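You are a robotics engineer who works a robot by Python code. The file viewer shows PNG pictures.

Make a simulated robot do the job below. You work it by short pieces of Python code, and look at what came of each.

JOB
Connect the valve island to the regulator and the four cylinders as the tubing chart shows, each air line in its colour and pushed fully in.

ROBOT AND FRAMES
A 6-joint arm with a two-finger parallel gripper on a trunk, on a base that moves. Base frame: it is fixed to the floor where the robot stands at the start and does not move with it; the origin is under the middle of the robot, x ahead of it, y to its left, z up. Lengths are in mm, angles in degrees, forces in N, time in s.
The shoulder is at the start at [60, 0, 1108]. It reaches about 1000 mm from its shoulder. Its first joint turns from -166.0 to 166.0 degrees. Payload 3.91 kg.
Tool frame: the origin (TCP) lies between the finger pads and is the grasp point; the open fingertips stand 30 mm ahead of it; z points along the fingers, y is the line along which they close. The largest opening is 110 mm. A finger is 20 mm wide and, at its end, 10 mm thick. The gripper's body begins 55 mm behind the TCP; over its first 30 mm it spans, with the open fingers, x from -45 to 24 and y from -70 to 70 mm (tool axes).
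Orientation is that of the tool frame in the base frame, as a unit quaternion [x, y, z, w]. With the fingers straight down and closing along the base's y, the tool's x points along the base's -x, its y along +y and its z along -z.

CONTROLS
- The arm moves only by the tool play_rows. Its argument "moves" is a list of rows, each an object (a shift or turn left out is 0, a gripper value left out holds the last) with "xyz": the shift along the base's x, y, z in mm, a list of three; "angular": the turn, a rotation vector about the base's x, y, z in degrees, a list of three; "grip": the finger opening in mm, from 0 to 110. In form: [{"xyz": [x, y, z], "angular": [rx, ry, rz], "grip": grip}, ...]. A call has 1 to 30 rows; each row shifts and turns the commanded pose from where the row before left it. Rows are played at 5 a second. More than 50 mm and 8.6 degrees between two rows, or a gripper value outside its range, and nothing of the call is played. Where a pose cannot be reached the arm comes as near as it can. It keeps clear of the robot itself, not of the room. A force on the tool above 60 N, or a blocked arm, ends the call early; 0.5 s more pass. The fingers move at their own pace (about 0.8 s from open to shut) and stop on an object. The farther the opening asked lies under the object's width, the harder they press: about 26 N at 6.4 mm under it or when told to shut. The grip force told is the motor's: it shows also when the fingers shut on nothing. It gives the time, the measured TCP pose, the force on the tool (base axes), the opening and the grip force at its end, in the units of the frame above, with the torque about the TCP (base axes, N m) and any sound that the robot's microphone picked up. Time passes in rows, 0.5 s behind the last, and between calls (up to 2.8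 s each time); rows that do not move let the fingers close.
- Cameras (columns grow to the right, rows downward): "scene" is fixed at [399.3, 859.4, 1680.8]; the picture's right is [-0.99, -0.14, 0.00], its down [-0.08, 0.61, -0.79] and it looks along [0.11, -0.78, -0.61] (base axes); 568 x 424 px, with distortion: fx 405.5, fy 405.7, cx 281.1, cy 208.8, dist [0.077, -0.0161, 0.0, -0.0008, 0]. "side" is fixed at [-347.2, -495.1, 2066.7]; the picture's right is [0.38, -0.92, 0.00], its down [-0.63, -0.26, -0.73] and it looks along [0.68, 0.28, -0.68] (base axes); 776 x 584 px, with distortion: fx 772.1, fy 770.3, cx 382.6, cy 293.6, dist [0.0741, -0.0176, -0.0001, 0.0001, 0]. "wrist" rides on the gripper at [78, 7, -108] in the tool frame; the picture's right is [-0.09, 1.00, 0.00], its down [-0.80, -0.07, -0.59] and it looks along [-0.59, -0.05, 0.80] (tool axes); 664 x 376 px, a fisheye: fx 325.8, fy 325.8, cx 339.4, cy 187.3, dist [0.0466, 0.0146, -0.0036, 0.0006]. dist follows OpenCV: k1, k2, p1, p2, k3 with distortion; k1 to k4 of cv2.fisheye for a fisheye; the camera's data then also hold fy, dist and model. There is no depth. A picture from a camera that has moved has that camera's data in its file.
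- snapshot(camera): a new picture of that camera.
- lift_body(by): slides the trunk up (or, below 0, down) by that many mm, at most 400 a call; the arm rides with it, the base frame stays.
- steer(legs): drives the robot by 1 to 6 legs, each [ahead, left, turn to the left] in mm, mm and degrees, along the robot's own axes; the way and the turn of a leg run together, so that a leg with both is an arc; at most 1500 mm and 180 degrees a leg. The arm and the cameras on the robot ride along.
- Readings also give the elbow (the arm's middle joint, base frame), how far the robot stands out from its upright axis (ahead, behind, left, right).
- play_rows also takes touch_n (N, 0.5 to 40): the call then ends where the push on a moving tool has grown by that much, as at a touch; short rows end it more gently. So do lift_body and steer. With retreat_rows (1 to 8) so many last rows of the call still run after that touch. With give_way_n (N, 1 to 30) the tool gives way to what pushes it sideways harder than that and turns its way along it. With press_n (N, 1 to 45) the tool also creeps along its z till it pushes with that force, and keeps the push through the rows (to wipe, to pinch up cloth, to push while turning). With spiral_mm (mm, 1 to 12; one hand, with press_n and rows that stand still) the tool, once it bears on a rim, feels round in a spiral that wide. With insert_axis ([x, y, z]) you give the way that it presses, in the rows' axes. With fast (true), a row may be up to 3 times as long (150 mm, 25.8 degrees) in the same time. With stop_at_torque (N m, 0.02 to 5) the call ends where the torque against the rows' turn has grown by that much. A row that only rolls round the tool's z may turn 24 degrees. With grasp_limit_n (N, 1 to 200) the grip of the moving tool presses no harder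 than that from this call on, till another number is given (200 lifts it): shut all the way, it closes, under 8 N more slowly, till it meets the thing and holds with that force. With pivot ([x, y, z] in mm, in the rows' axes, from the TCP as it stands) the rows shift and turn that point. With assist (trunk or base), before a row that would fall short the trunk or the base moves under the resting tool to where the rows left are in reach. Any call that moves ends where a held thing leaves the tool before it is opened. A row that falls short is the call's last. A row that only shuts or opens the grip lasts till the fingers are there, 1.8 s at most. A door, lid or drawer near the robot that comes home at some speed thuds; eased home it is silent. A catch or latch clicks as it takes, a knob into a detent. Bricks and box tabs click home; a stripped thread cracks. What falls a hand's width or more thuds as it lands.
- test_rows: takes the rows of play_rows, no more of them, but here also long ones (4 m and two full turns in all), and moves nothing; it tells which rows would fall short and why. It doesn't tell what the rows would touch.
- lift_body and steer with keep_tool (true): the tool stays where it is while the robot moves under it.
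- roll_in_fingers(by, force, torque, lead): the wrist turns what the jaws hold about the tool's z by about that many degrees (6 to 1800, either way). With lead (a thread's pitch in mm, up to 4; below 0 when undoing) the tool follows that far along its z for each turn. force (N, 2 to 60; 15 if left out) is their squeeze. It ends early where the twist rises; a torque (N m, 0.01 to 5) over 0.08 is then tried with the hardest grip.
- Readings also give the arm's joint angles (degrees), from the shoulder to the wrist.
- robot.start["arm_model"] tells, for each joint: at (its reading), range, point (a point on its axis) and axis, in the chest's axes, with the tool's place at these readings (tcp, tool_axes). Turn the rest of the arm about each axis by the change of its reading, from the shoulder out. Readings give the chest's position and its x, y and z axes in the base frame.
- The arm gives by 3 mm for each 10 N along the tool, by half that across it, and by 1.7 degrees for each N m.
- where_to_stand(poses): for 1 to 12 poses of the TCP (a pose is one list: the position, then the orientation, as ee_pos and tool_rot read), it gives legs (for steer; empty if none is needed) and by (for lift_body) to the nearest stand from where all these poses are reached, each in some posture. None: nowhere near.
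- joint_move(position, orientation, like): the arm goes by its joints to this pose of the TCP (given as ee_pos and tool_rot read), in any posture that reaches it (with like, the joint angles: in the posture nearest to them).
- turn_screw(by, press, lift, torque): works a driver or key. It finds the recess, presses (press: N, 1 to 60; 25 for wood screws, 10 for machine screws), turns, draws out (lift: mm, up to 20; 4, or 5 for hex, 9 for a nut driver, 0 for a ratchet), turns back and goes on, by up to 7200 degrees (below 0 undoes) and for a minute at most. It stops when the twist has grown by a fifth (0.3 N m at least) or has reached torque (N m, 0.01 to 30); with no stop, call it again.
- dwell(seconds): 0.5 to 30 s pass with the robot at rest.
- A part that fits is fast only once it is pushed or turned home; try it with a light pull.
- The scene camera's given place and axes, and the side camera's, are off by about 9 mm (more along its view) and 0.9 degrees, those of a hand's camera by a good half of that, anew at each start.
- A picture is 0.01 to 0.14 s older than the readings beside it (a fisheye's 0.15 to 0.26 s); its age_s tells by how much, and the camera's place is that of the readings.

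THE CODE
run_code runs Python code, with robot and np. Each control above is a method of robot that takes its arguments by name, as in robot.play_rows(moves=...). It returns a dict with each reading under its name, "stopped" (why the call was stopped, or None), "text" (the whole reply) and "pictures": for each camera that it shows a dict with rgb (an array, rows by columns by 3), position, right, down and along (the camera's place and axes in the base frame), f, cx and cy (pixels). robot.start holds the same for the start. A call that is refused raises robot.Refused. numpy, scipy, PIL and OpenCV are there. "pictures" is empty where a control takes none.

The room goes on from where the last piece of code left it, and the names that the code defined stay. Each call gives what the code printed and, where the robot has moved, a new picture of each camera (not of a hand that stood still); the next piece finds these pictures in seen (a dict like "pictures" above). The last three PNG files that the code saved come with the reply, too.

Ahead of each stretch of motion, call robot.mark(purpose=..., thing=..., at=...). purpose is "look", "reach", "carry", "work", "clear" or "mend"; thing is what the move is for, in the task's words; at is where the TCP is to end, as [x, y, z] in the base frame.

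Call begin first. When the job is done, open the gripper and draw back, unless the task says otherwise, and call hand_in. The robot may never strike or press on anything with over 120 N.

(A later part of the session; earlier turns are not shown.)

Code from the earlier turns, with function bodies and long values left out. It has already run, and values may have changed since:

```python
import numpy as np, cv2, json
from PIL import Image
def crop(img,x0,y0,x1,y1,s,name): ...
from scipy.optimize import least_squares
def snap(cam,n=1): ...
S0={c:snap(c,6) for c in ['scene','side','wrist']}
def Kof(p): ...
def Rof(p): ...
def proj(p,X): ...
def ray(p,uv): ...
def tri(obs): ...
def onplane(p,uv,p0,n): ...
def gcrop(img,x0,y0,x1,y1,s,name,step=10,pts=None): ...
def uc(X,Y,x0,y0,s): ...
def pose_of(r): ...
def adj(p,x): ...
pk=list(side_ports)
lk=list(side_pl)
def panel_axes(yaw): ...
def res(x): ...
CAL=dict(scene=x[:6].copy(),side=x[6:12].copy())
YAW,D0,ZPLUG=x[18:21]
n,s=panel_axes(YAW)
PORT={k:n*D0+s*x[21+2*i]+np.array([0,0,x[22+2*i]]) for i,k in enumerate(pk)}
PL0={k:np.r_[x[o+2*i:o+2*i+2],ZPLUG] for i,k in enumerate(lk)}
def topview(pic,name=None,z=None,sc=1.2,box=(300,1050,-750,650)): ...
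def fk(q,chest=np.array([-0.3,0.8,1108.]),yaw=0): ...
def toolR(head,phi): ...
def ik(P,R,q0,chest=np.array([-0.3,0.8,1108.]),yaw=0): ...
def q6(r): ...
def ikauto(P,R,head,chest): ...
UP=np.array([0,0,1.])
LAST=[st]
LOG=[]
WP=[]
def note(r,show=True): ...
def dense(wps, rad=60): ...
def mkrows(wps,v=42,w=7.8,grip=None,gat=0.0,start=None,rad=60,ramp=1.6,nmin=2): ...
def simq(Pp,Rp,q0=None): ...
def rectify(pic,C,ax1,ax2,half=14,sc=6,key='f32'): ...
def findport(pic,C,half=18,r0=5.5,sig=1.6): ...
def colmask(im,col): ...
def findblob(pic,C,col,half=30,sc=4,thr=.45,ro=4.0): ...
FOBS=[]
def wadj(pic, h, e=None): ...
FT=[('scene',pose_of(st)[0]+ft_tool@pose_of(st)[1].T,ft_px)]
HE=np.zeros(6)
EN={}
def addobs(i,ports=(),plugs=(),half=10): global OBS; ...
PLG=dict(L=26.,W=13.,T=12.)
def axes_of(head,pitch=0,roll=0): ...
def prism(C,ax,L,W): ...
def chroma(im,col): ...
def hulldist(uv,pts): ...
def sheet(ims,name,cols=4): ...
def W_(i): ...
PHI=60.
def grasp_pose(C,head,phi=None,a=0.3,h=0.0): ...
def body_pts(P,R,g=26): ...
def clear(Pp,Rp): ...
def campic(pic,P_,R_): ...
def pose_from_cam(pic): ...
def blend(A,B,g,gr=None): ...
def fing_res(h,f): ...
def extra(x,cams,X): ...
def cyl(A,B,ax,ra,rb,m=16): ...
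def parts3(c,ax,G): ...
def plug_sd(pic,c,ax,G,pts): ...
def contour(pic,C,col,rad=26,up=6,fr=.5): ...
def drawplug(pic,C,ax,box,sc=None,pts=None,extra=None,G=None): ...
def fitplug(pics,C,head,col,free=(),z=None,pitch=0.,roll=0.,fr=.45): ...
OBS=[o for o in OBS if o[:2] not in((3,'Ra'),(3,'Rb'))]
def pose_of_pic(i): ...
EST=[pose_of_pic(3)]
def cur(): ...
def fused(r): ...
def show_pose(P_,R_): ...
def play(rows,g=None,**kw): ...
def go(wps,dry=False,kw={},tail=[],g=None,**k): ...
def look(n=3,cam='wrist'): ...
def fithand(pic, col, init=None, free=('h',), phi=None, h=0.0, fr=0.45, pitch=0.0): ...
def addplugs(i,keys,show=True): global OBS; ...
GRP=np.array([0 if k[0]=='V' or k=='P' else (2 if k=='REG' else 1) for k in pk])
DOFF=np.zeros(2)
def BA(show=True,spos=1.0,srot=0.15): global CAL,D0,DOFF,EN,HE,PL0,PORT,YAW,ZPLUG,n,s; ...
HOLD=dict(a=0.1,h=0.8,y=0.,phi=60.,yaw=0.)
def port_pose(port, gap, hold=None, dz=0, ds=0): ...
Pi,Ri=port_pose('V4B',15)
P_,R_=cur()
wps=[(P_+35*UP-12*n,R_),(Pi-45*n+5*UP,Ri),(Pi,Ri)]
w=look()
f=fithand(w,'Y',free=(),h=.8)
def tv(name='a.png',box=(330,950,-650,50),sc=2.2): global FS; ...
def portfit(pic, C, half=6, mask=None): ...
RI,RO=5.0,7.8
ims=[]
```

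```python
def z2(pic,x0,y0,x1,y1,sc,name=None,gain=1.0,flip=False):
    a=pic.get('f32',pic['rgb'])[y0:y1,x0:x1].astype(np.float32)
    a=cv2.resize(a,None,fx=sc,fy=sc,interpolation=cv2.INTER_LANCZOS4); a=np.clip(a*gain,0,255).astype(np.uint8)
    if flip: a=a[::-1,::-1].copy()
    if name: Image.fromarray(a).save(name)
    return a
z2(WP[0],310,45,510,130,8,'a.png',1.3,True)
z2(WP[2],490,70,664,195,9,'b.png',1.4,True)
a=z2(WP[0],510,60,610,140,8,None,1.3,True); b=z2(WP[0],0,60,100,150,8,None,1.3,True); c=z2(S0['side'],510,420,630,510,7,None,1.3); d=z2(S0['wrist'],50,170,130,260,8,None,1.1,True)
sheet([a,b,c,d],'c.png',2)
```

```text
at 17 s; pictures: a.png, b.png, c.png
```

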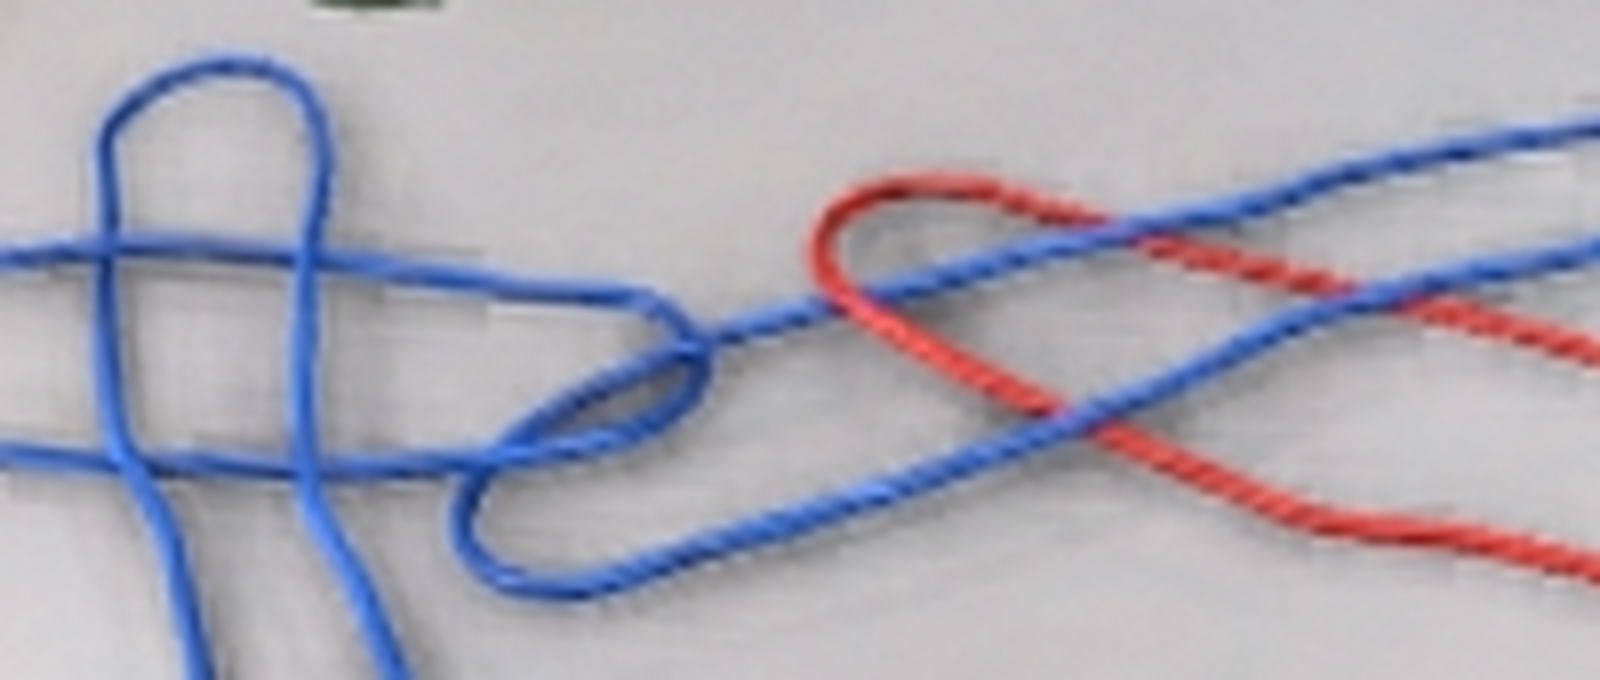

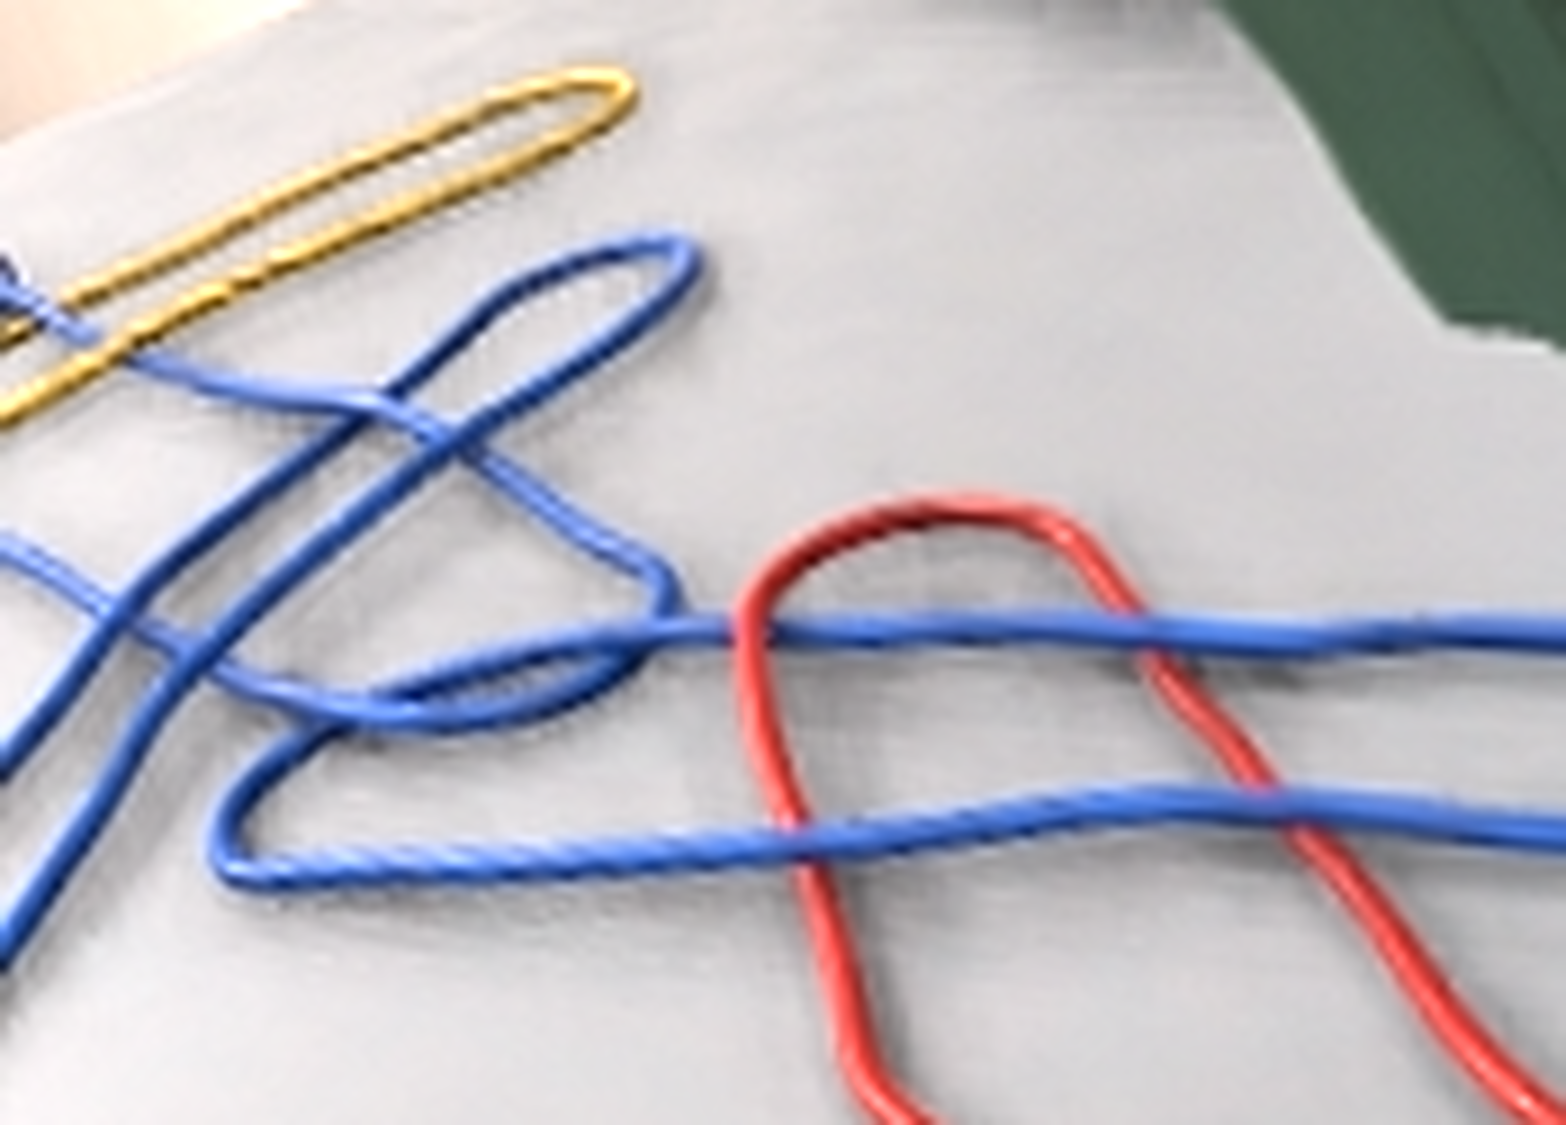

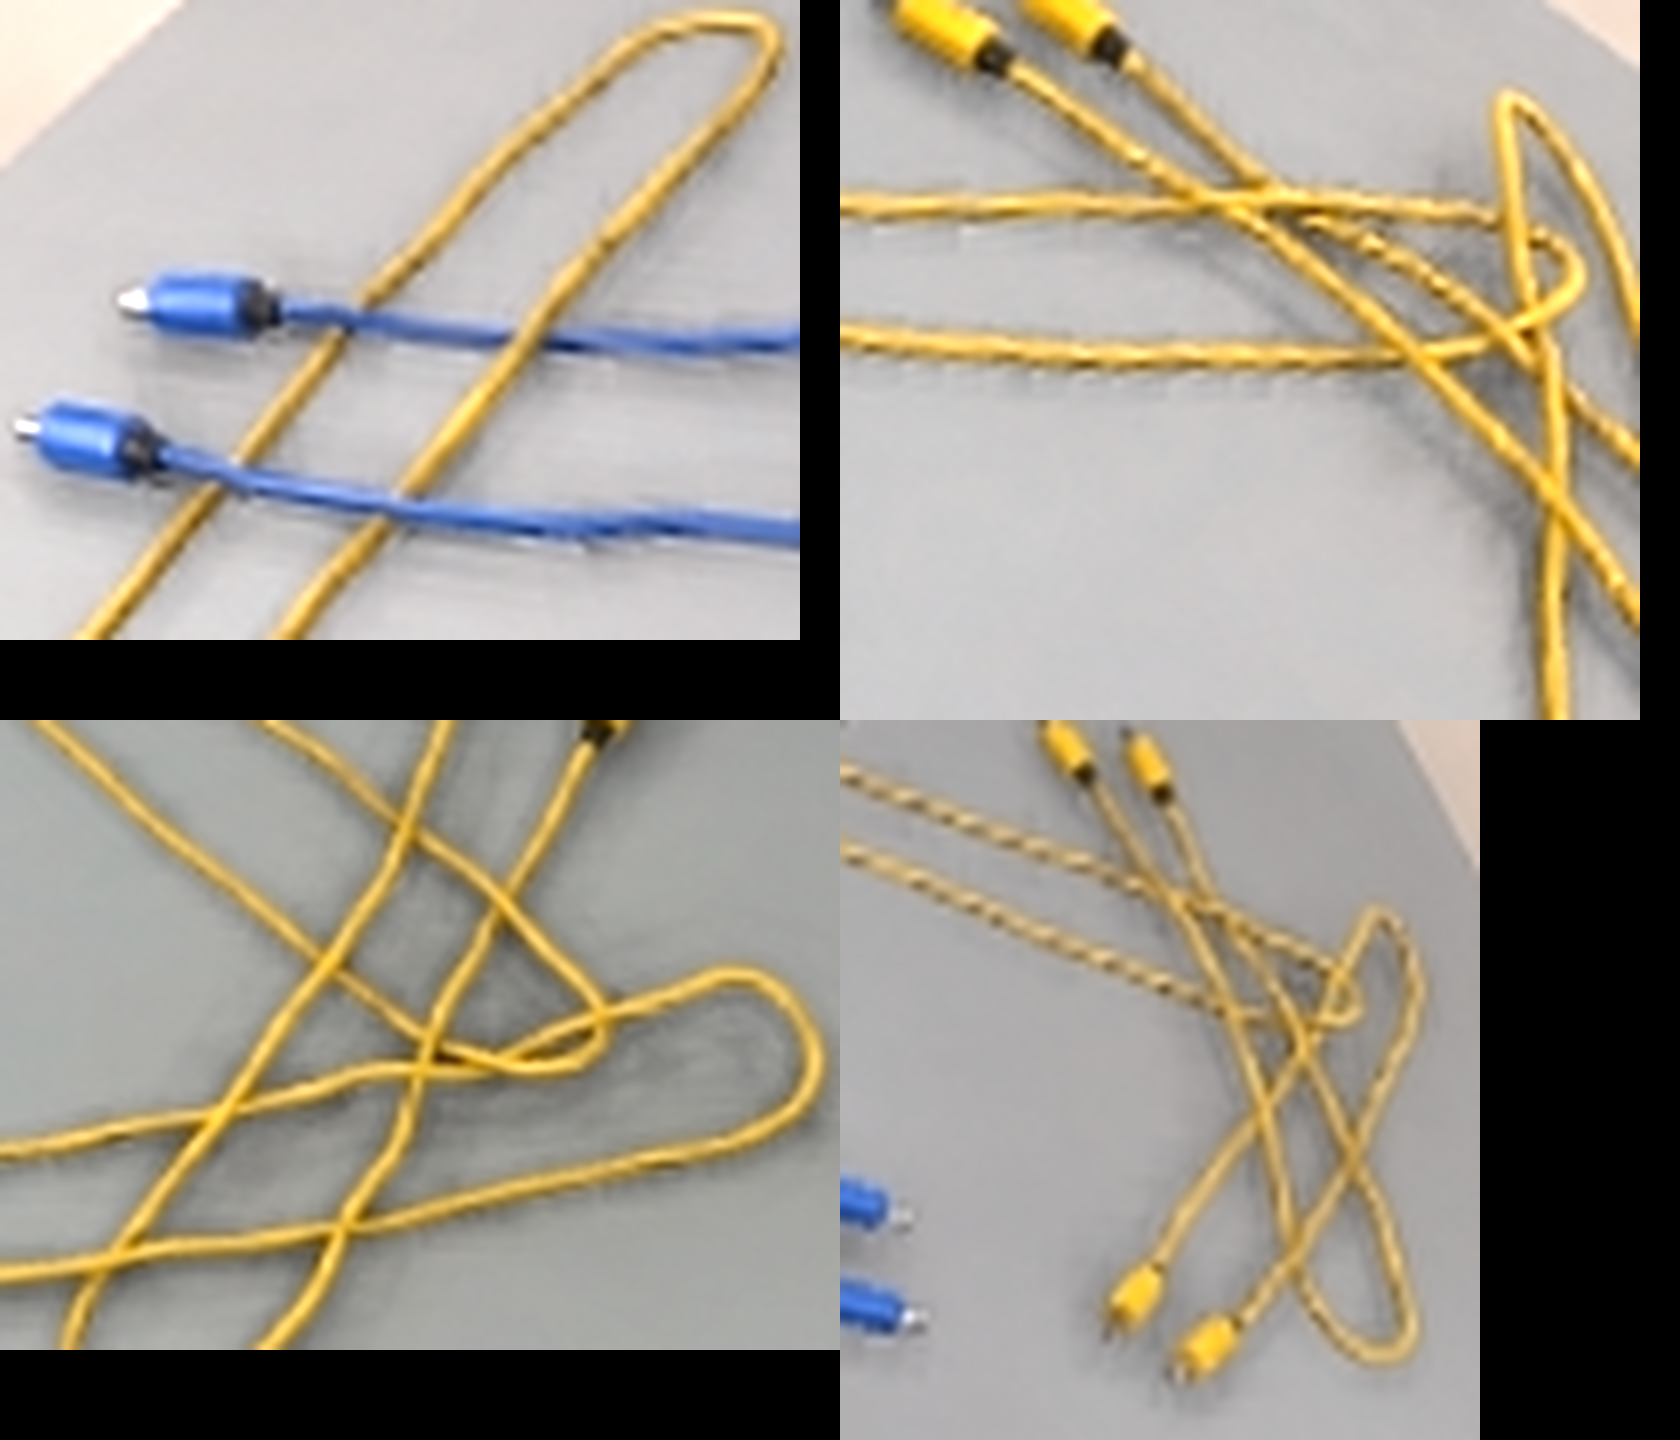

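```python
RI,RO=5.3,8.7
def addports(i,keys,half=5,mask=None,show=True):
    global OBS; ims=[]
    for k in keys:
        uv,X,q,v=portfit(W_(i),PORT[k],half,mask=(mask or {}).get(k)); OBS=[o for o in OBS if o[:2]!=(i,k)]+[(i,k,uv)]; ims.append(v)
        if show: print(i,k,'ds %.2f dz %.2f q %.2f'%((X-PORT[k])@s,(X-PORT[k])[2],q))
    return ims
ims=addports(6,['V4B','V3B','V2B','V1B','P','PI'])+addports(3,['PI'],3)+addports(2,['V1B','V2B','V3B','V4B','P','PI','GI'],3)
sheet(ims,'c.png',7)
BA()
def fithand(pic,col,h=0.8,phi=None,sh=.3,sp=1.0,fr=None,a0=0.,pitch=0.):
    phi=PHI if phi is None else phi; R=toolR(0,phi); P_=-30*R[:,2]; pc=wadj(campic(pic,P_,R),HE)
    pts,box=contour(pc,np.array([a0,0,h]),col,fr=fr or {'R':.3,'B':.35,'Y':.45}[col])
    def r(x):
        return np.r_[plug_sd(pc,x[:3],axes_of(x[3],x[4]),PLG,pts)/.4*np.sqrt(12/len(pts)),x[1]/.3,(x[2]-h)/sh,x[3]/1.,(x[4]-pitch)/sp]
    so=min((least_squares(r,[a0+d,0,h,0,pitch],loss='soft_l1') for d in(-3,0,3)),key=lambda o:o.cost); x=so.x
    print('in hand: a %.2f y %.2f h %.2f yaw %.1f pitch %.1f  rms %.2f n %d'%(*x,np.sqrt(np.mean(plug_sd(pc,x[:3],axes_of(x[3],x[4]),PLG,pts)**2)),len(pts)))
    return x,drawplug(pc,x[:3],axes_of(x[3],x[4]),box,pts=pts)
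x5,i5=fithand(WP[5],'Y'); x6,i6=fithand(WP[6],'Y'); x6b,i6b=fithand(WP[6],'Y',sp=10); x5b,i5b=fithand(WP[5],'Y',sp=10)
sheet([i5,i6,i6b],'a.png')
print(show_pose(*pose_of_pic(6)),'\n',show_pose(*cur()),'\n',show_pose(*WP[6]['raw'][0]),'\n',show_pose(*WP[6]['raw'][1]),'\nwant',show_pose(*port_pose('V4B',15)))
```

```text
6 V4B ds 2.03 dz 1.60 q 0.97
6 V3B ds 2.01 dz 1.84 q 0.98
6 V2B ds 2.10 dz 2.18 q 0.98
6 V1B ds 2.20 dz 2.46 q 0.97
6 P ds 2.35 dz 1.18 q 0.97
6 PI ds 4.44 dz -0.21 q 0.96
3 PI ds -0.08 dz 0.04 q 0.97
2 V1B ds 0.01 dz -0.05 q 0.87
2 V2B ds 0.00 dz -0.04 q 0.88
2 V3B ds -0.00 dz 0.00 q 0.89
2 V4B ds 0.05 dz -0.03 q 0.90
2 P ds -0.00 dz -0.05 q 0.91
2 PI ds -0.01 dz -0.06 q 0.98
2 GI ds 0.04 dz 0.11 q 0.99
rms {'prior': 0.87, 'side': 0.57, 'scene': 0.85, 0: 0.49, 1: 0.37, 2: 0.32, 4: 0.28, 3: 0.73, 6: 0.17, 'grid': 0.16, 'ft': 0.29, 'extra': 0.55}
HE [-1.81 -0.84 -6.39 -0.1   0.02  0.51] +- [0.32 0.49 0.69 0.11 0.1  0.08]
yaw,D0,zplug,doff [-14.99 851.24 829.67  -0.23  -0.58] [0.11 0.78 0.75 0.28 0.61]
 noise 0 [-0.36  0.81 -0.05 -0.03  0.14  0.06]
 noise 1 [ 0.19 -0.33 -0.27  0.01 -0.   -0.01]
 noise 2 [ 0.34 -0.83  0.78  0.08 -0.01 -0.06]
 noise 3 [-1.54 -0.21  0.65  0.56  0.04 -0.14]
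 noise 4 [ 0.64 -0.38 -0.19 -0.12 -0.08  0.02]
 noise 6 [ 0.47  0.91 -0.96 -0.22  0.13  0.22]
V4B [ 831.2 -187.   882. ] [1.37 0.79]
in hand: a 0.34 y 0.15 h 0.77 yaw 0.9 pitch 0.5  rms 0.40 n 231
in hand: a -0.39 y 0.17 h 0.82 yaw 1.5 pitch 2.1  rms 0.40 n 236
in hand: a -0.29 y 0.17 h 0.78 yaw 1.5 pitch 2.3  rms 0.40 n 236
in hand: a 0.40 y 0.16 h 0.75 yaw 0.9 pitch 0.6  rms 0.40 n 231
pos [ 780.3 -170.7  904.4] head -14.6 phi 60.1 roll -0.4 
 pos [ 779.8 -171.8  905.5] head -14.8 phi 60.1 roll -0.1 
 pos [ 780.6 -170.6  903.8] head -14.6 phi 60.2 roll -0.4 
 pos [ 780.2 -168.2  905. ] head -14.6 phi 60.2 roll -0.3 
want pos [ 778.9 -173.   907.1] head -15.0 phi 60.0 roll 0.0
at 17 s; pictures: c.png, a.png
```

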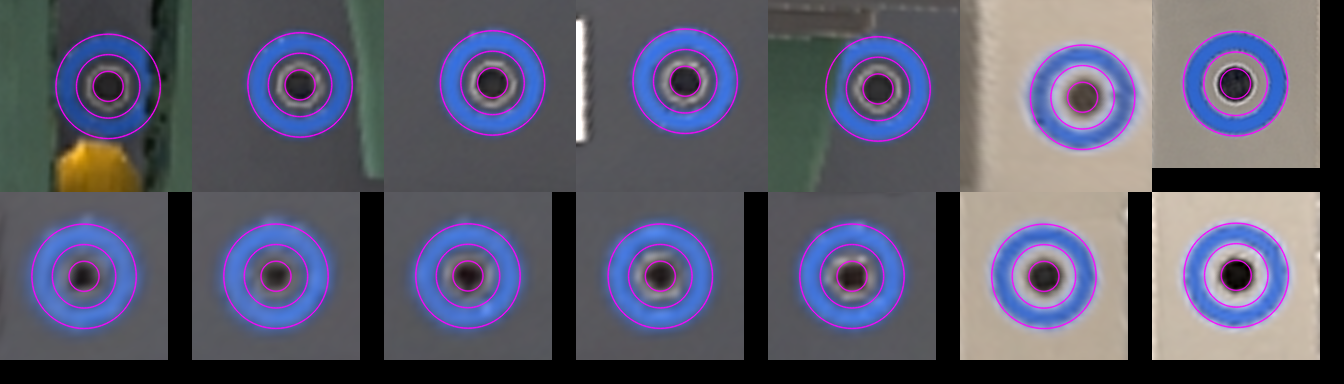

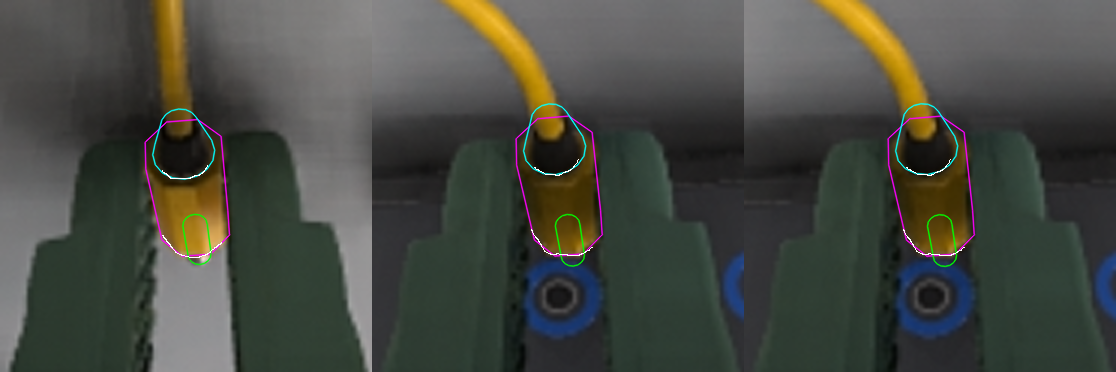

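```python
EST[0]=pose_of_pic(6)
HOLD=dict(a=0.1,h=1.0,y=0.3,phi=60.,yaw=0.3)
def tipstate(port,pose=None,hold=None):
    H=hold or HOLD; P_,R_=pose or cur(); Rn=toolR(0,H['phi']); u=axes_of(H['yaw'])[0]
    tip_t=(np.array([H['a'],H['y'],H['h']])+u*(PLG['L']/2+PLG['T'])+30*Rn[:,2])@Rn
    d=P_+R_@tip_t-PORT[port]; return np.array([d@n,d@s,d[2]]).round(1)
def Fp(r=None):
    r=r or LAST[0]; F=np.array(r.get('mean force',r['contact_force'])); return np.array([F@n,F@s,F[2]]).round(1)
robot.mark(purpose='work',thing='yellow air line into V4 B',at=port_pose('V4B',-12)[0].round().tolist())
r=go([port_pose('V4B',5)+(3,),port_pose('V4B',-14)],v=4,kw=dict(touch_n=8),ramp=1.0)
print('tip in/right/up',tipstate('V4B'),'F',Fp())
w=look(); z2(w,260,100,430,250,6,'a.png',1.5)
```

```text
t 19.2 pos [792.1, -178.4, 907.9] head -15.6 phi 60.3 roll -0.0 F [-2.9, 0.0, 0.2] T [-0.01, 0.09, -0.03] g 11.3 25.8 q [12.1 56.3 66.  -3.8 27.8  6.4] chest [50.9, 38.3, 1036.4] STOP stopped in row 7: the force on the tool changed by as much as was asked; the commanded pose now lies on the row's line, as far along as the tool got
    ["joints allow a turn about the tool's z of: [160.0, -180.0]", "stopped in row 7: the force on the tool changed by as much as was asked; the commanded pose now lies on the row's line, as far along as the tool got"]
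   read-cmd [-14.7   2.3   1. ] [ 0.05  0.29 -0.3 ]
tip in/right/up [-0.9  1.8  0.8] F [-2.8  0.7  0.2]
pic 7
at 19 s; pictures: scene, wrist, side, a.png
```

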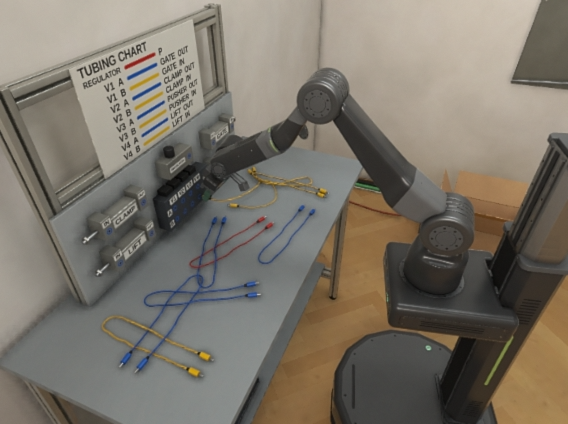

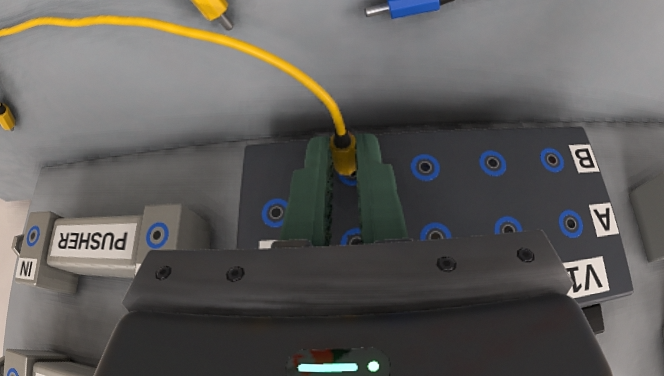

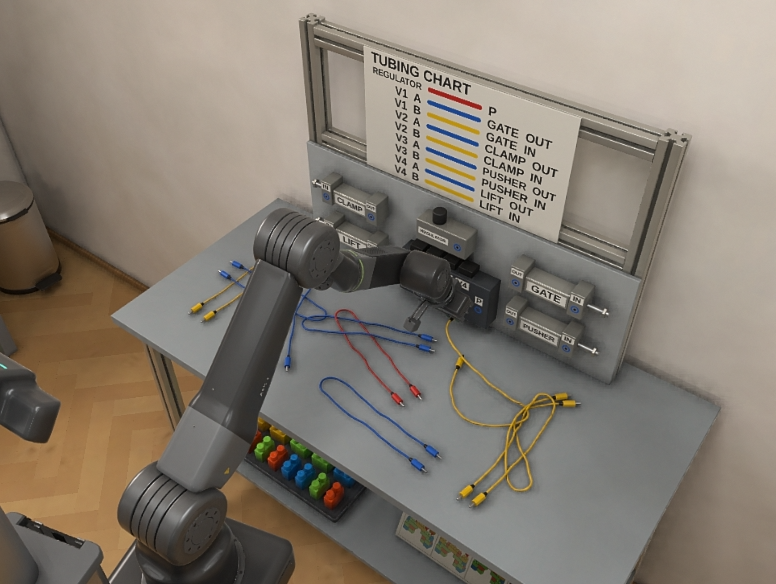

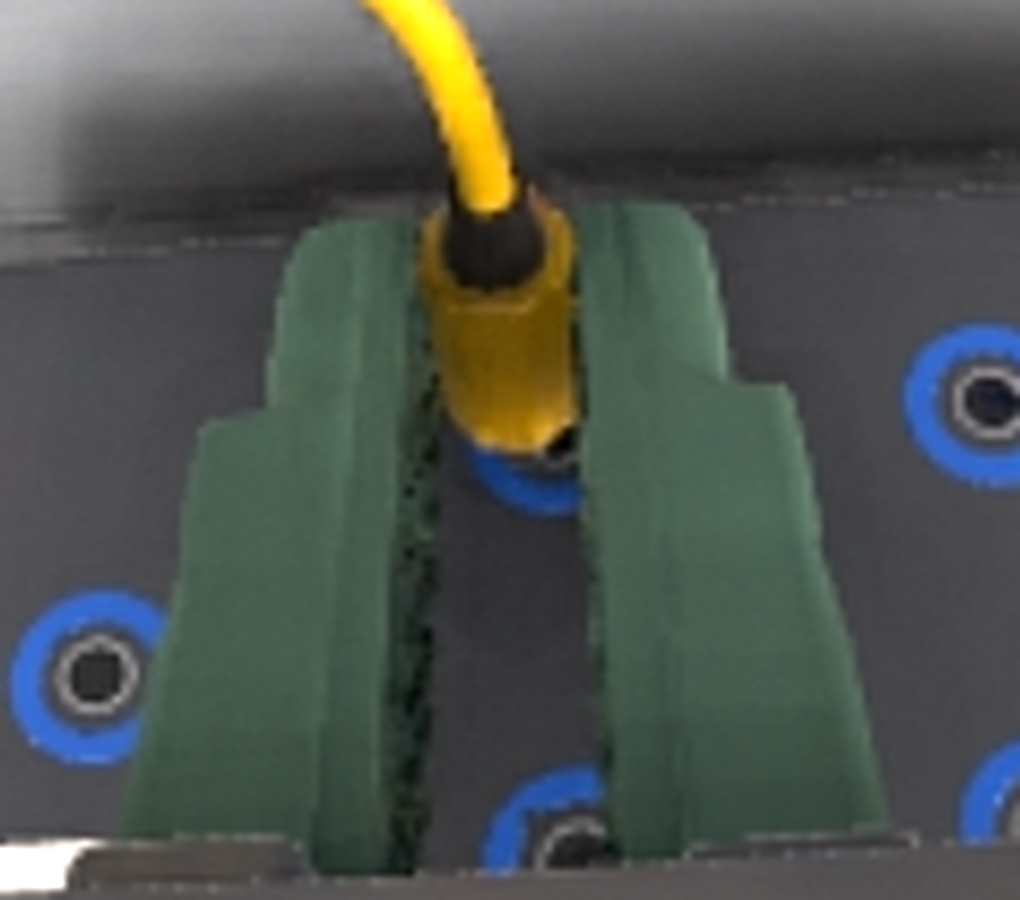

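```python
def locate(i,keys,half=5,spos=3.,srot=.15,show=True,mask=None,qmin=.9):
    # pose of the hand from the ports seen in picture i (map held fixed)
    global OBS; ims=[]; ob=[]
    for k in keys:
        uv,X,q,v=portfit(W_(i),PORT[k],half,mask=(mask or {}).get(k)); ims.append(v)
        if show: print(' ',k,'ds %.2f dz %.2f q %.2f'%((X-PORT[k])@s,(X-PORT[k])[2],q),end=';')
        if q>=qmin: ob.append((k,uv))
    X=np.array([PORT[k] for k,_ in ob]); UV=np.array([u for _,u in ob]); dist=np.linalg.norm(X-WP[i]['position'],axis=1); sg=np.hypot(.2,.15*326/dist)[:,None]
    sp=np.array(spos,float)*np.ones(3); B=np.array([n,s,UP])
    so=least_squares(lambda e:np.r_[((proj(wadj(WP[i],HE,e),X)-UV)/sg).ravel(),(B@e[:3])/sp,e[3:]/srot],np.zeros(6),loss='soft_l1',f_scale=2)
    EN[i]=so.x; OBS=[o for o in OBS if o[0]!=i or o[1] not in keys]+[(i,k,uv) for k,uv in ob]
    if show: print('\n  e',(B@so.x[:3]).round(2),so.x[3:].round(2),'rms',np.sqrt(np.mean(so.fun[:-6]**2)).round(2),show_pose(*pose_of_pic(i)))
    return ims
locate(7,['V3B','V2B','V1B','P','PO','PI','V1A'])
print('tip',tipstate('V4B',pose_of_pic(7)),'pic6',tipstate('V4B',pose_of_pic(6)))
x7,i7=fithand(WP[7],'Y')
print(show_pose(*WP[7]['raw'][0]),'\n',show_pose(*WP[7]['raw'][1]))
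for L_ in LOG[-4:]:
    a,b,_=fk(q6(L_),np.array([51,38.3,1036.7]),0.1); print('fk',show_pose(a,b),'| read',show_pose(*pose_of(L_)))
```

```text
V3B ds -1.61 dz -1.17 q 0.98;  V2B ds -1.77 dz -1.22 q 0.98;  V1B ds -1.97 dz -1.25 q 0.96;  P ds -1.18 dz -0.96 q 0.98;  PO ds -0.65 dz -0.78 q 0.99;  PI ds 0.06 dz -0.71 q 0.96;  V1A ds -2.04 dz -0.94 q 0.98;
  e [0.89 1.48 0.62] [ 0.05 -0.03  0.01] rms 0.18 pos [ 792.6 -180.   908.5] head -15.6 phi 60.3 roll 0.0
tip [-0.   3.2  1.4] pic6 [-14.3  -3.1  -2.6]
in hand: a -0.58 y 0.30 h 0.84 yaw 1.0 pitch 2.5  rms 0.42 n 227
pos [ 792.1 -178.4  907.9] head -15.6 phi 60.3 roll -0.0 
 pos [ 792.7 -178.5  906.8] head -15.6 phi 60.3 roll 0.1
fk pos [ 718.9 -314.1  852.3] head 59.3 phi 60.3 roll -0.2 | read pos [ 718.9 -313.1  852.9] head 59.3 phi 60.3 roll -0.3
fk pos [ 719.2 -314.5  853.4] head 59.9 phi 60.3 roll -0.3 | read pos [ 719.1 -313.2  852.9] head 59.8 phi 60.3 roll -0.2
fk pos [ 780.4 -170.2  903.6] head -14.6 phi 60.2 roll -0.3 | read pos [ 780.6 -170.6  903.8] head -14.6 phi 60.2 roll -0.4
fk pos [ 793.1 -180.1  908.2] head -15.5 phi 60.0 roll 0.0 | read pos [ 792.1 -178.4  907.9] head -15.6 phi 60.3 roll -0.0
at 19 s; pictures: none, as the robot has not moved
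```

```python
EST[0]=pose_of_pic(7)
HOLD=dict(a=-0.3,h=1.0,y=0.3,phi=60.,yaw=0.3)
Pi,Ri=port_pose('V4B',2.0)
P_,R_=cur()
robot.mark(purpose='mend',thing='yellow air line into V4 B',at=Pi.round().tolist())
r=go([(P_-2*n,R_,1.5),(Pi,Ri)],v=3,ramp=1.0,tail=[{},{},{}])
w=look(); i=len(WP)-1
locate(i,['V3B','V2B','V1B','P','PO','PI','V1A'])
print('tip',tipstate('V4B',pose_of_pic(i)))
z2(w,260,100,430,250,6,'a.png',1.5)
```

```text
t 20.6 pos [791.5, -175.1, 905.3] head -15.2 phi 59.7 roll 0.2 F [-0.1, 0.5, 0.4] T [-0.02, 0.0, 0.01] g 11.3 26.4 q [11.9 56.2 66.7 -3.4 26.9  6. ] chest [51.0, 38.4, 1036.4] STOP None
    ['mean force: [-0.09, -0.09, -0.74]', "joints allow a turn about the tool's z of: [160.0, -180.0]"]
   read-cmd [-0.2  1.6 -1.6] [ 0.1 -0.3  0.1]
pic 8
  V3B ds -0.33 dz -1.20 q 0.98;  V2B ds -0.39 dz -1.27 q 0.98;  V1B ds -0.45 dz -1.39 q 0.96;  P ds -0.02 dz -0.83 q 0.98;  PO ds 0.42 dz -0.54 q 0.99;  PI ds 1.23 dz -0.21 q 0.96;  V1A ds -0.55 dz -1.15 q 0.98;
  e [0.64 0.53 0.66] [ 0.16 -0.06  0.06] rms 0.23 pos [ 792.3 -177.1  907.6] head -15.2 phi 60.0 roll 0.2
tip [-1.3  0.1  0.7]
at 21 s; pictures: scene, wrist, side, a.png
```

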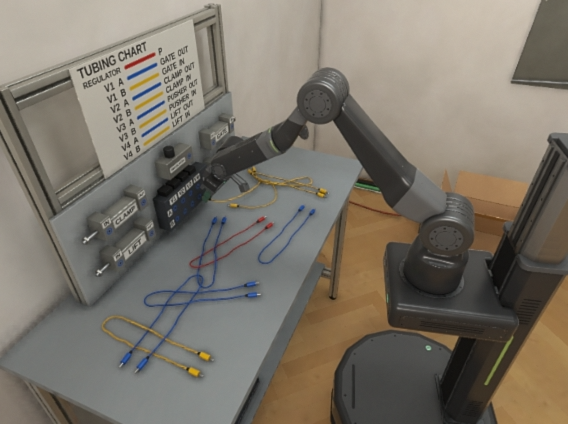

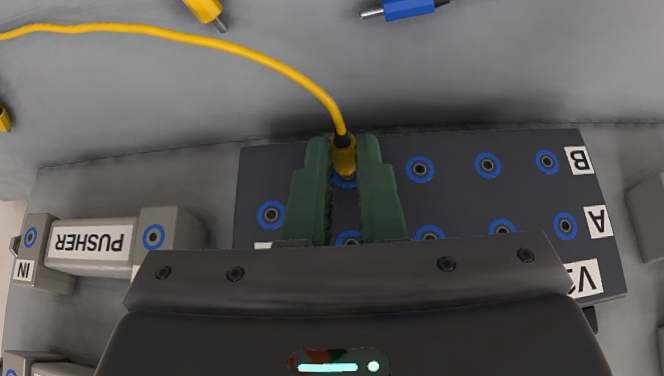

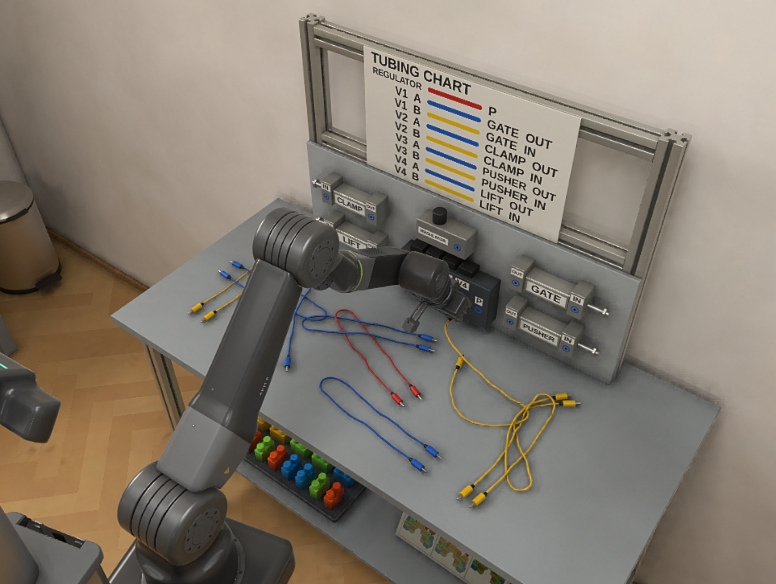

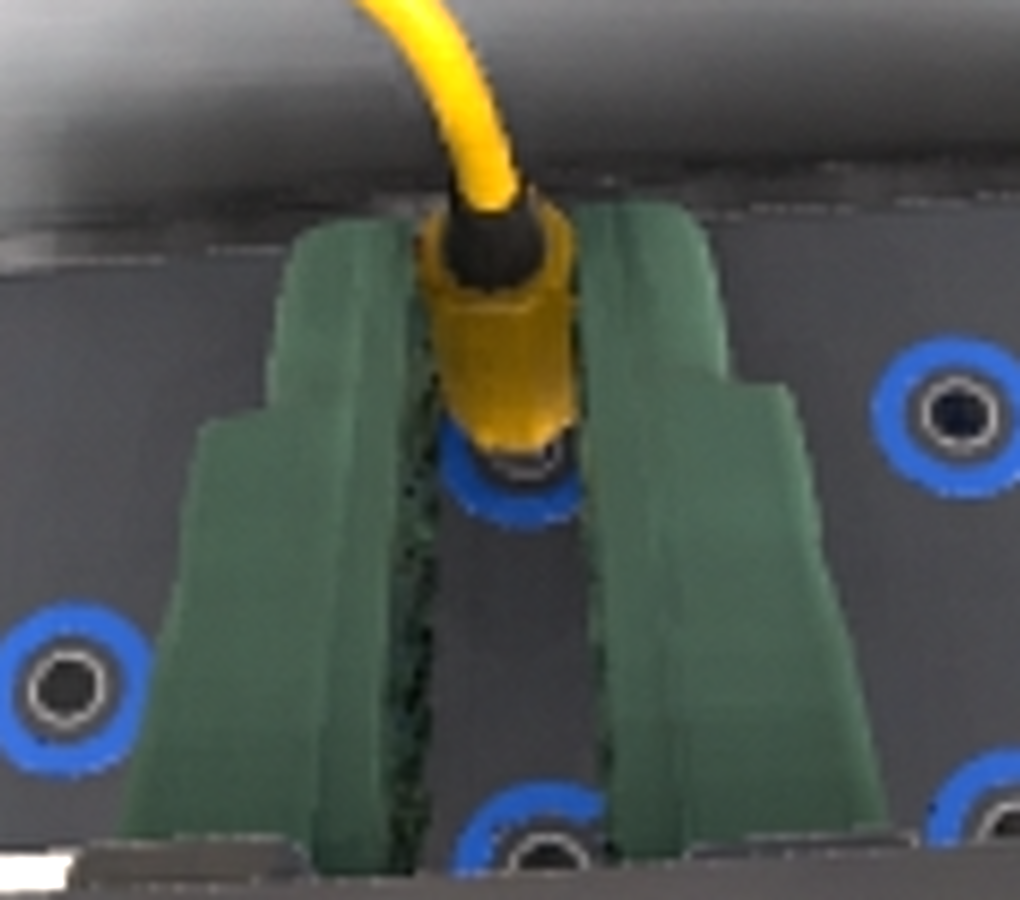

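```python
EST[0]=pose_of_pic(8)
robot.mark(purpose='work',thing='yellow air line into V4 B',at=port_pose('V4B',-12)[0].round().tolist())
P_,R_=cur()
r=go([(P_+1.5*n-0.5*UP,R_,1),(P_+17*n-0.5*UP,R_)],v=3,kw=dict(touch_n=12),ramp=0.6)
print('tip (reading)',tipstate('V4B'),'F',Fp())
w=look(); i=len(WP)-1
locate(i,['V3B','V2B','V1B','P','PO','PI','V1A'])
print('tip',tipstate('V4B',pose_of_pic(i))); fithand(w,'Y')
z2(w,260,100,430,250,6,'a.png',1.5);
```

```text
t 22.6 pos [802.4, -177.6, 905.3] head -15.1 phi 60.2 roll 0.3 F [3.6, 0.1, 0.5] T [-0.03, -0.07, 0.03] g 11.6 25.9 q [12.  57.4 63.8 -2.7 29.   5.3] chest [51.0, 39.6, 1037.7] STOP stopped in row 7: the force on the tool changed by as much as was asked; the commanded pose now lies on the row's line, as far along as the tool got
    ["joints allow a turn about the tool's z of: [160.0, -180.0]", "stopped in row 7: the force on the tool changed by as much as was asked; the commanded pose now lies on the row's line, as far along as the tool got"]
   read-cmd [-6.3  3.9 -1.8] [0.23 0.2  0.09]
tip (reading) [ 8.4 -2.1 -1.8] F [ 3.5 -1.   0.5]
pic 9
  V3B ds -2.14 dz -2.17 q 0.98;  V2B ds -2.42 dz -2.10 q 0.98;  V1B ds -2.77 dz -2.08 q 0.97;  P ds -1.46 dz -2.06 q 0.98;  PO ds -0.69 dz -2.03 q 0.99;  PI ds 0.25 dz -2.19 q 0.96;  V1A ds -2.79 dz -1.64 q 0.98;
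  e [1.27 1.73 1.49] [-0.06  0.01 -0.  ] rms 0.2 pos [ 803.2 -179.7  906.8] head -15.1 phi 60.2 roll 0.3
tip [ 9.7 -0.3 -0.3]
in hand: a -0.99 y 0.07 h 0.80 yaw 0.7 pitch 2.0  rms 0.34 n 239
at 23 s; pictures: scene, wrist, side, a.png
```

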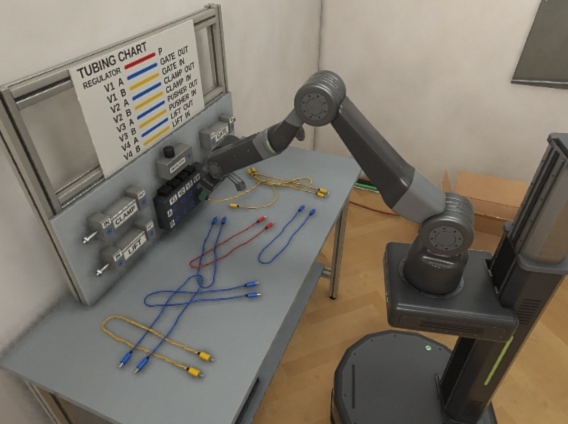

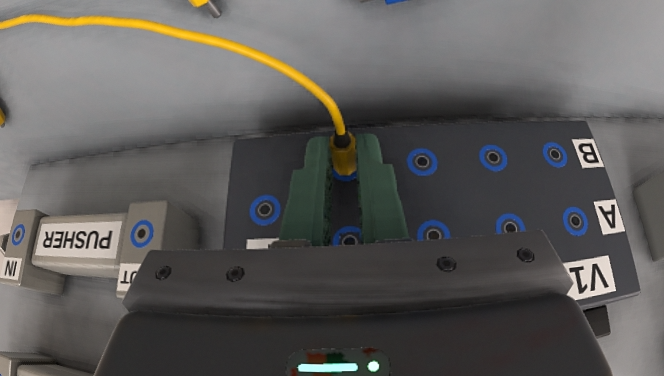

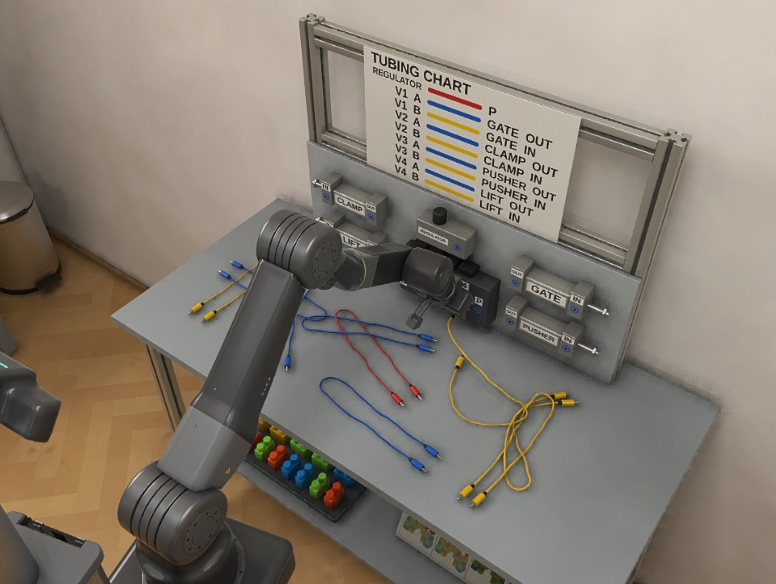

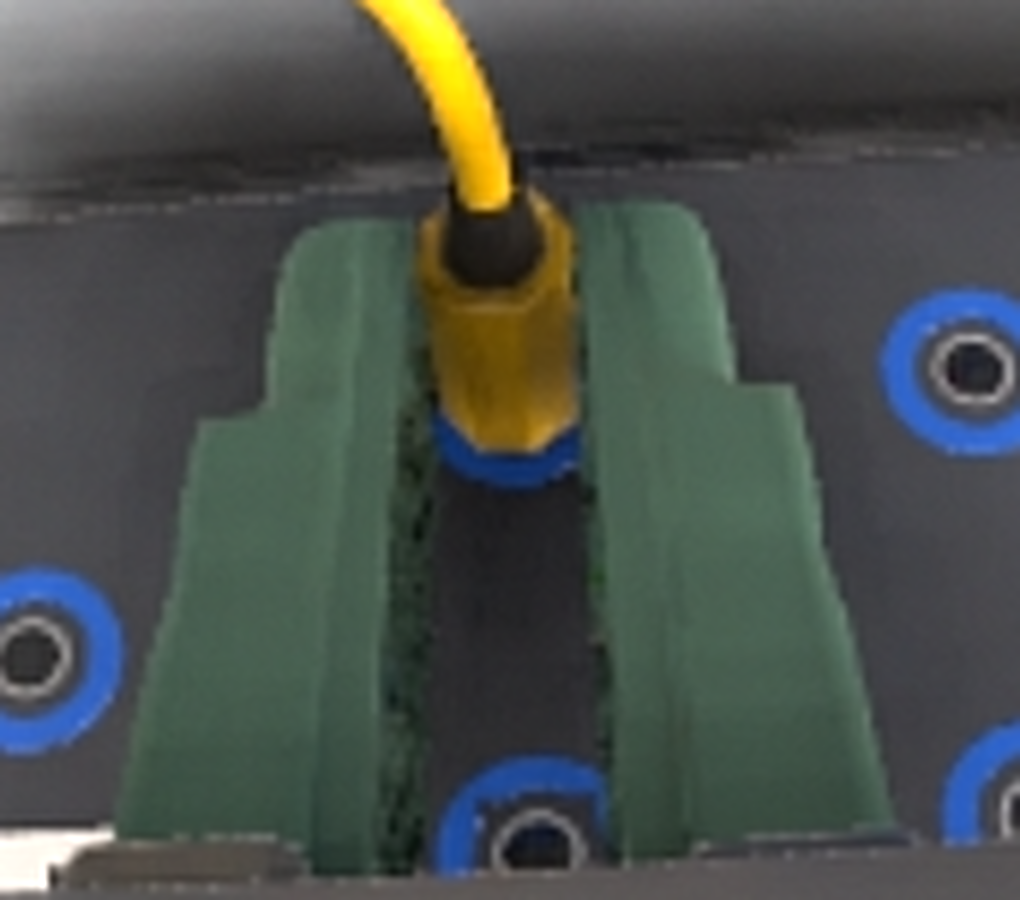

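```python
EST[0]=pose_of_pic(9)
HOLD['a']=-0.8
r=play([{'xyz':(1.5*n).tolist()} for _ in range(6)]+[{},{}],touch_n=30)
print(r['text'])
print('tip (reading)',tipstate('V4B'),'F',Fp())
w=look(); i=len(WP)-1
locate(i,['V3B','V2B','V1B','P','PO','PI','V1A'])
print('tip',tipstate('V4B',pose_of_pic(i))); fithand(w,'Y')
z2(w,260,100,430,250,6,'a.png',1.5);
```

```text
t 24.3 pos [804.9, -179.6, 906.6] head -15.1 phi 60.8 roll 0.1 F [-13.1, 4.0, 1.8] T [0.11, 0.3, 0.02] g 11.6 26.7 q [12.  58.1 62.3 -2.8 30.5  5.3] chest [48.5, 38.5, 1037.6] STOP None
    ['mean force: [-13.53, 4.26, 1.84]', "joints allow a turn about the tool's z of: [160.0, -180.0]", 'heard: snap']
   read-cmd [-7.   2.4 -0.2] [-0.    0.59  0.08]
t: 24.3
ee_pos: [804.9, -179.6, 906.6]
tool_rot: [0.127, 0.959, -0.032, 0.25]
contact_force: [-13.1, 4.0, 1.8]
mean force: [-13.53, 4.26, 1.84]
torque: [0.11, 0.3, 0.02]
grip_width: 11.6
gripper_force: 26.7
joint angles: [12.0, 58.1, 0.0, 62.3, -2.8, 30.5, 5.3]
elbow: [440.8, -30.8, 1306.3]
joints allow a turn about the tool's z of: [160.0, -180.0]
trunk travel left (down, up): [-453.0, 87.0]
robot x, y, heading: [47.9, 41.3, 0.2]
stands out: [781.0, 280.0, 280.0, 280.0]
chest position: [48.5, 38.5, 1037.6]
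chest axes: [[1.0, 0.0011, -0.0004], [-0.0011, 1.0, 0.0001], [0.0004, -0.0001, 1.0]]
heard: snap
tip (reading) [18.2 -0.3 -0.3] F [-14.2  -0.6   1.8]
pic 10
  V3B ds 1.66 dz 3.81 q 0.95;  V2B ds 3.67 dz 3.94 q 0.95;  V1B ds 5.67 dz 4.08 q 0.95;  P ds -2.19 dz 2.48 q 0.96;  PO ds -5.35 dz 1.74 q 0.95;  PI ds -0.23 dz -5.51 q 0.16;  V1A ds 5.40 dz 2.10 q 0.96;
  e [-6.82  0.    0.21] [-0.12  0.11  0.08] rms 0.38 pos [ 805.2 -180.2  906.9] head -15.1 phi 60.3 roll 0.1
tip [11.3 -0.3 -0.3]
in hand: a -1.24 y -0.04 h 0.80 yaw 0.9 pitch 0.8  rms 0.34 n 120
at 24 s; pictures: scene, wrist, side, a.png
```

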